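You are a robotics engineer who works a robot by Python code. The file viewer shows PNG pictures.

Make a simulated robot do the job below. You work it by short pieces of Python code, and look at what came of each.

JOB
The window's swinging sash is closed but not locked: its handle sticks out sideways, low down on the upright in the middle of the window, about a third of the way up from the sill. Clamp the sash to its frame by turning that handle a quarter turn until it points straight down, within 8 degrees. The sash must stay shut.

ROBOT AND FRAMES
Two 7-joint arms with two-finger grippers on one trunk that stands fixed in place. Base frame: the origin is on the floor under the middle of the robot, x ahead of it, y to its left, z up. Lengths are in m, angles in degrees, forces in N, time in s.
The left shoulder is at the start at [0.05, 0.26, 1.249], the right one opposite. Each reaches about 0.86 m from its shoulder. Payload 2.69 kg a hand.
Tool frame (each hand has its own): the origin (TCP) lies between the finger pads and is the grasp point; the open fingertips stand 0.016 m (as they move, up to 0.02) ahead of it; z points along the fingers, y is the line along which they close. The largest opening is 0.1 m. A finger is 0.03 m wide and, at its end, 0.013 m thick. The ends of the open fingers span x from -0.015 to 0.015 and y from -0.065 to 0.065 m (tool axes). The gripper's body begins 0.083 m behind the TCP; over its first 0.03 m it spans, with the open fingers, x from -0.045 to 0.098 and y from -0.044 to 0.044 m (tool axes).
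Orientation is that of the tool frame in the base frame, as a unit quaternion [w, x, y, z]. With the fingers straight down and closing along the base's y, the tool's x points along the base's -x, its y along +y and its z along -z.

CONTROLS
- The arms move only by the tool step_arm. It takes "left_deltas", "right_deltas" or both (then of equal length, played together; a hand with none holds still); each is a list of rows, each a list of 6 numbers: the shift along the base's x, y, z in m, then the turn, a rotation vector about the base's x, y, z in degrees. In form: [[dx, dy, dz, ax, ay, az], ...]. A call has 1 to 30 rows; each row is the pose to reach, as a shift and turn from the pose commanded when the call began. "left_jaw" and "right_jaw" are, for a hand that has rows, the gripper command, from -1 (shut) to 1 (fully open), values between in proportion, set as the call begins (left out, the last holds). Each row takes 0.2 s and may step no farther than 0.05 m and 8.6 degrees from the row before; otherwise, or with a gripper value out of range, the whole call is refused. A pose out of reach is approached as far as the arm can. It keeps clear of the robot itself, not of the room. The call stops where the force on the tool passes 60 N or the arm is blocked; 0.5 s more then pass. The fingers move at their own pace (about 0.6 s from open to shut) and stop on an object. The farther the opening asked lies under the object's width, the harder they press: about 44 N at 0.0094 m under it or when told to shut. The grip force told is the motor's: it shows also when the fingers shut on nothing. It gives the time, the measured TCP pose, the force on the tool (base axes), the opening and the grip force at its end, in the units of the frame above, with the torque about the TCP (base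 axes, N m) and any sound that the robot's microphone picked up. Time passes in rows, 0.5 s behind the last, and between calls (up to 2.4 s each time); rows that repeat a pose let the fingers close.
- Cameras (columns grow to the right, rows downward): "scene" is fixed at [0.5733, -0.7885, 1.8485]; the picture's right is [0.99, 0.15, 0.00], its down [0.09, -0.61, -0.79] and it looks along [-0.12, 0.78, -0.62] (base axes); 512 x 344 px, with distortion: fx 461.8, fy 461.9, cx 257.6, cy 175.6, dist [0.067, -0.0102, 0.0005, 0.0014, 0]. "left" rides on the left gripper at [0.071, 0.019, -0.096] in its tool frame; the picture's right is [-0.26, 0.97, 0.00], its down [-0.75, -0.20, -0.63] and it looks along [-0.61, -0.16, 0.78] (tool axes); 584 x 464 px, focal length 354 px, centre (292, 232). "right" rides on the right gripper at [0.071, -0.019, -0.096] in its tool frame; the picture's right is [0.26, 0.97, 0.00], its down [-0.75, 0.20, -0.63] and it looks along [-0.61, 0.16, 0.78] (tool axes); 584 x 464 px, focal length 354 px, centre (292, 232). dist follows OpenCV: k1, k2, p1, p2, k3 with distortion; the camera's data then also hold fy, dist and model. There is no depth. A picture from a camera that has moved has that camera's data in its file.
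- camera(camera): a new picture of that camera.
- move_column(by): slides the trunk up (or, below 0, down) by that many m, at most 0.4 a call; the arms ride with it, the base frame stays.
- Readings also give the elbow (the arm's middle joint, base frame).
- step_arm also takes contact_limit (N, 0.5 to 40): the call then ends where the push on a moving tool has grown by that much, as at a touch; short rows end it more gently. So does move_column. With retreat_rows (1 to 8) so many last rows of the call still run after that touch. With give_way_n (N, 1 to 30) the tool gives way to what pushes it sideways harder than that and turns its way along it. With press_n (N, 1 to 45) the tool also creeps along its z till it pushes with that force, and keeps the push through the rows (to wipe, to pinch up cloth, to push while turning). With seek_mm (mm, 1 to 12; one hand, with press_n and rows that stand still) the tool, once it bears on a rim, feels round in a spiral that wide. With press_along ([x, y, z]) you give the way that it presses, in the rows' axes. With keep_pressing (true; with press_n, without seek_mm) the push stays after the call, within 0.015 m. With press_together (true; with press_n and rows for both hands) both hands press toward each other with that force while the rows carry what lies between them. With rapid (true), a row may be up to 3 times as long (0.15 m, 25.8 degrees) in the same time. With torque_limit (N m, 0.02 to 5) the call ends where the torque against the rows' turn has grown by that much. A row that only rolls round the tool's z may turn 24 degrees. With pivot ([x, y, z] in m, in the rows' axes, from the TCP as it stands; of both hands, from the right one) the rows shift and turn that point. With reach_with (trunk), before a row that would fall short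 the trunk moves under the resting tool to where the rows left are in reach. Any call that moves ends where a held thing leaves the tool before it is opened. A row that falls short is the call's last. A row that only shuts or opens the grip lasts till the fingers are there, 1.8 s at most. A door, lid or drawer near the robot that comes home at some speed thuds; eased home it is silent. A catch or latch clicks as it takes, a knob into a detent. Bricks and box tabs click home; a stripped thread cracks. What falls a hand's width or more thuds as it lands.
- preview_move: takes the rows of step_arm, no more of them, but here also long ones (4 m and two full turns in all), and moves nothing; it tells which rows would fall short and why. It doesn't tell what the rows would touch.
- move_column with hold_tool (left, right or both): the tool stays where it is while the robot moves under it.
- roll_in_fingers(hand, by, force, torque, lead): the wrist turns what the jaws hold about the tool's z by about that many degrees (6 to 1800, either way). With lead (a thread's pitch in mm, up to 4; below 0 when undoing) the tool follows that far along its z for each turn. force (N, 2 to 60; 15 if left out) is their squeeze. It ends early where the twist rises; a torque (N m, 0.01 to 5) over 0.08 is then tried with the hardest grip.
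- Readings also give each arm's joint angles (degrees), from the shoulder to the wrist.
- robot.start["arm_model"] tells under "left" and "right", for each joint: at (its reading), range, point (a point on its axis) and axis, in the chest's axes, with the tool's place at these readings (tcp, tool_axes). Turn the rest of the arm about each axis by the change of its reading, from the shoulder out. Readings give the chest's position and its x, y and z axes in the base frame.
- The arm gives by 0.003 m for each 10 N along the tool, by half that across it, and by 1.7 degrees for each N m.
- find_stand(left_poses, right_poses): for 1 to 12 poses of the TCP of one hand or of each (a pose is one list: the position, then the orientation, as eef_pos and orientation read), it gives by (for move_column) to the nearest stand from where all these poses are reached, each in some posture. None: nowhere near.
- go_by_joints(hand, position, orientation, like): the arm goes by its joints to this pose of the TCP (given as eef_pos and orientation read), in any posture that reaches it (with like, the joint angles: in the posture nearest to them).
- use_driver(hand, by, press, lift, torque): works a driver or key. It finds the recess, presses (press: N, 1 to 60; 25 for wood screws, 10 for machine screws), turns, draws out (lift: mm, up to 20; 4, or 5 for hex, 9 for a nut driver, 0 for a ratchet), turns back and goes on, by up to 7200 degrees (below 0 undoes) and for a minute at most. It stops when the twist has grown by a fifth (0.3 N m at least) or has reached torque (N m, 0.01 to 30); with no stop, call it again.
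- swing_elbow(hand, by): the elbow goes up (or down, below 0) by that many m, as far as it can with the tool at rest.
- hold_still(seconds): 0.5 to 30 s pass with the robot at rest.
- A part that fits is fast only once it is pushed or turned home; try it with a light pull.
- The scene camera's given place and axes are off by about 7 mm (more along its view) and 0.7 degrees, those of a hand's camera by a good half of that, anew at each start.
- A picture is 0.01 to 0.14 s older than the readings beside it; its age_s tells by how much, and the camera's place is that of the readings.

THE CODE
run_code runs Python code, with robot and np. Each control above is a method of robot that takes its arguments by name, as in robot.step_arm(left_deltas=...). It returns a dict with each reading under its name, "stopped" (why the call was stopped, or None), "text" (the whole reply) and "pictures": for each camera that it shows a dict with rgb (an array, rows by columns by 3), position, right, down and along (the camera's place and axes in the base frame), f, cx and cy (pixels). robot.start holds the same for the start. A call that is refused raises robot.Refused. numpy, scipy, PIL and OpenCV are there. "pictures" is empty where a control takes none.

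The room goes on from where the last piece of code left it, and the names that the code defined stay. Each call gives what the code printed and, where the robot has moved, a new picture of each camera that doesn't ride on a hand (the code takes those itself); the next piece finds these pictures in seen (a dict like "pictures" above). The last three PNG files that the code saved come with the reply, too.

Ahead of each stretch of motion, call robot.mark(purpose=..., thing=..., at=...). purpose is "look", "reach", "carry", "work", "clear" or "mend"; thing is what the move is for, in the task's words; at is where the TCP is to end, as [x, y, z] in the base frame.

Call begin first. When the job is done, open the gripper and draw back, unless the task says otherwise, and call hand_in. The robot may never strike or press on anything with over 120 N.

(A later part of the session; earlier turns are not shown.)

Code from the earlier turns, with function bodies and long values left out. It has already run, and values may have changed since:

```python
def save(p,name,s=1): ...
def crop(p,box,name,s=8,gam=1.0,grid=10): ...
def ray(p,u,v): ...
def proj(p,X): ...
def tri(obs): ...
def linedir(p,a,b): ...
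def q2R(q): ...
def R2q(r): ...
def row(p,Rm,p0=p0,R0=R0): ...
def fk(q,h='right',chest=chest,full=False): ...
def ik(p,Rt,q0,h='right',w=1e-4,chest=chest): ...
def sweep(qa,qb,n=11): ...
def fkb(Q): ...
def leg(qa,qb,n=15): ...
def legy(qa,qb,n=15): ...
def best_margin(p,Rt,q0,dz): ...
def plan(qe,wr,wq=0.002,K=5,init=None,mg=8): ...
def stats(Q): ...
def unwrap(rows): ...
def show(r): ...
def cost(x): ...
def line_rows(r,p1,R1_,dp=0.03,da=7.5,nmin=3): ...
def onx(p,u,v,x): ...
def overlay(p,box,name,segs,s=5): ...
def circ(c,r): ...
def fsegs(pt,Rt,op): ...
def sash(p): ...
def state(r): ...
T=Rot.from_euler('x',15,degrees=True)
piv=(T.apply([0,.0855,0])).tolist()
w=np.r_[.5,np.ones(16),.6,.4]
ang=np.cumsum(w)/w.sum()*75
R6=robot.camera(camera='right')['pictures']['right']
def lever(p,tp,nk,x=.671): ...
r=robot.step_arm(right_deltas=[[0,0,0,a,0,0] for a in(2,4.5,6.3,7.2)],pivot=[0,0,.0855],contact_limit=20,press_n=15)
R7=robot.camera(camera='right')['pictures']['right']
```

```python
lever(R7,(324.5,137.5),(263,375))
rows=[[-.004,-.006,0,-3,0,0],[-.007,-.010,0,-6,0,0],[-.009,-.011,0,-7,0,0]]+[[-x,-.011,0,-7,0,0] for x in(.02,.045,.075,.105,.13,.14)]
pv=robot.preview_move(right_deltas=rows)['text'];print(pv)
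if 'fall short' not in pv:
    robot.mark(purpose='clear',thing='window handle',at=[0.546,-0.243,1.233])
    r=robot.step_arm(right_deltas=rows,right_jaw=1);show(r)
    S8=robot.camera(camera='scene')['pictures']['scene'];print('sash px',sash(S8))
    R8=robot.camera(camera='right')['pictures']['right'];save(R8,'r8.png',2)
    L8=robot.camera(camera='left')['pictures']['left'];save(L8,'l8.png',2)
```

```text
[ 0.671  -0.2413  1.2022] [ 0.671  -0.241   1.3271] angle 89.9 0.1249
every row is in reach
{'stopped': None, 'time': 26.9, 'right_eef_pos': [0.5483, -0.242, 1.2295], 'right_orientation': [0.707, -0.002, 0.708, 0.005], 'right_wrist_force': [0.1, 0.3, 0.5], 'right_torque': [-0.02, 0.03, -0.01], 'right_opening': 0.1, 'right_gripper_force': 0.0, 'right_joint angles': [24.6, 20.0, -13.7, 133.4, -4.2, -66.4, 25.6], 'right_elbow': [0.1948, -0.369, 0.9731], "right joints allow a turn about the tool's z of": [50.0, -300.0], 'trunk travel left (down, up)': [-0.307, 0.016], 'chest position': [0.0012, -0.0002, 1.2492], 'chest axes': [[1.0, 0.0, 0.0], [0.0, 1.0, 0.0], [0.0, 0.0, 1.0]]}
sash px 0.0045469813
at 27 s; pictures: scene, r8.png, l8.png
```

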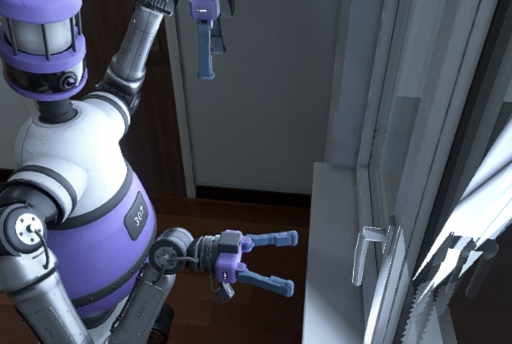

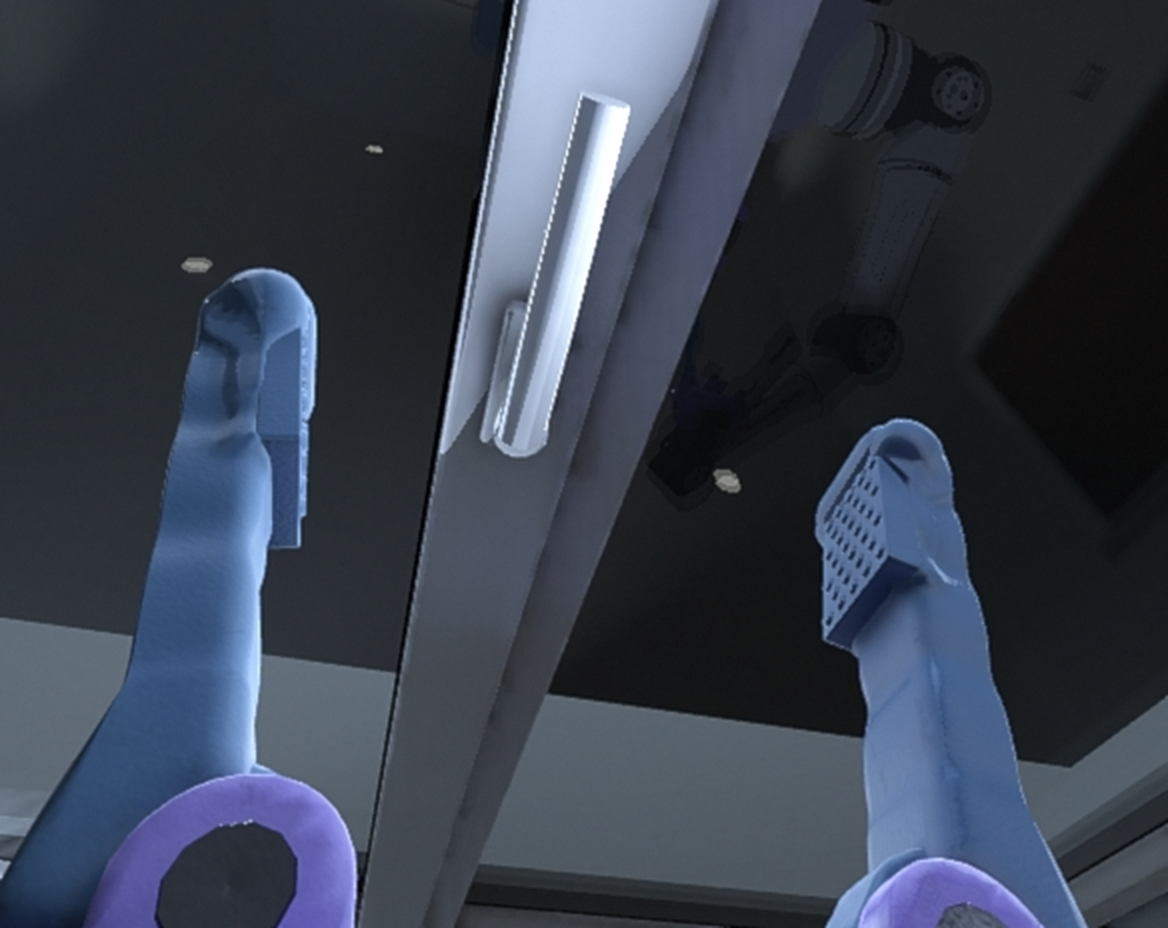

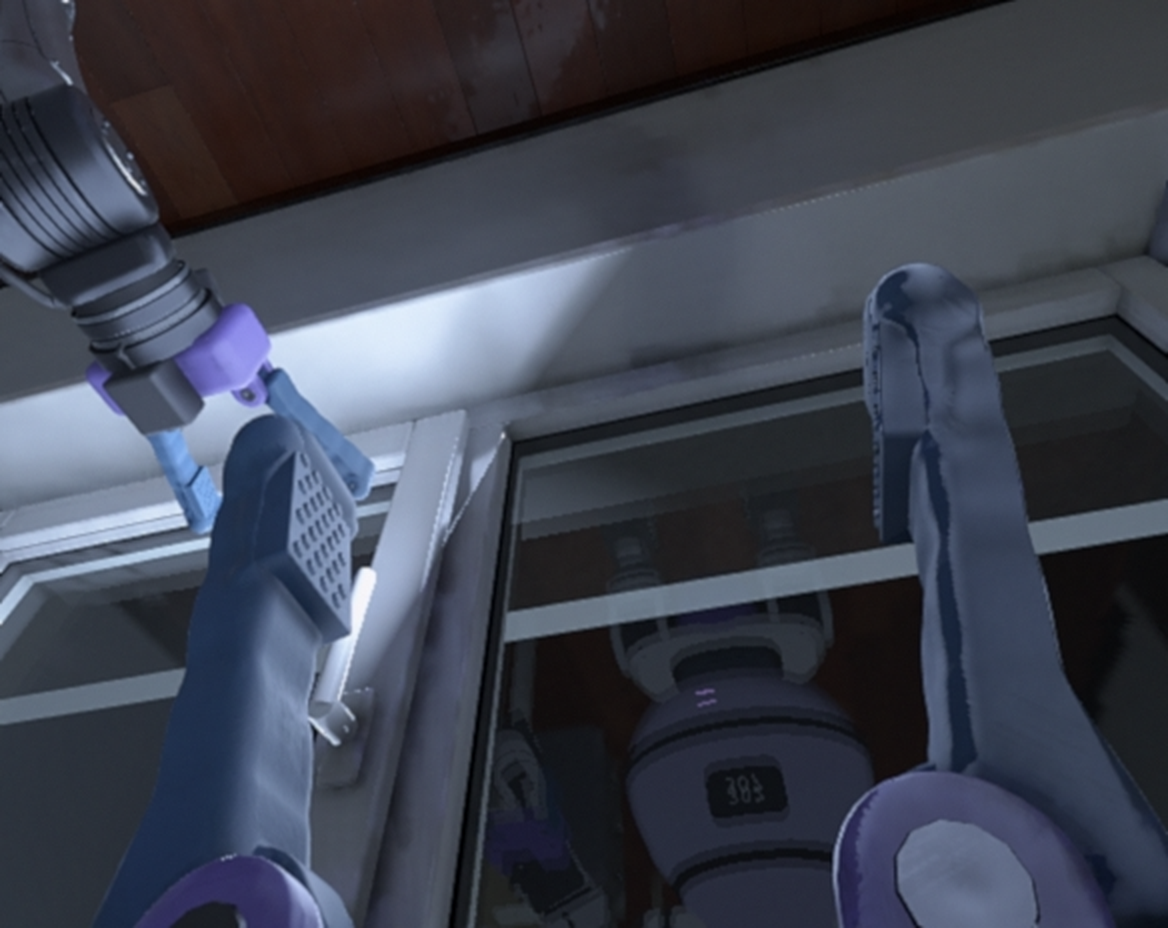

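```python
lever(R8,(303,50),(260.5,218));lever(L8,(183,287),(161,353),.665)
```

```text
[ 0.671  -0.2425  1.202 ] [ 0.671  -0.2419  1.3237] angle 89.7 0.1218
[ 0.665  -0.2394  1.2063] [ 0.665  -0.241   1.3217] angle 90.8 0.1154
at 27 s; pictures: none, as the robot has not moved
```

Request:
hand_in()

```text
Handed in.
```

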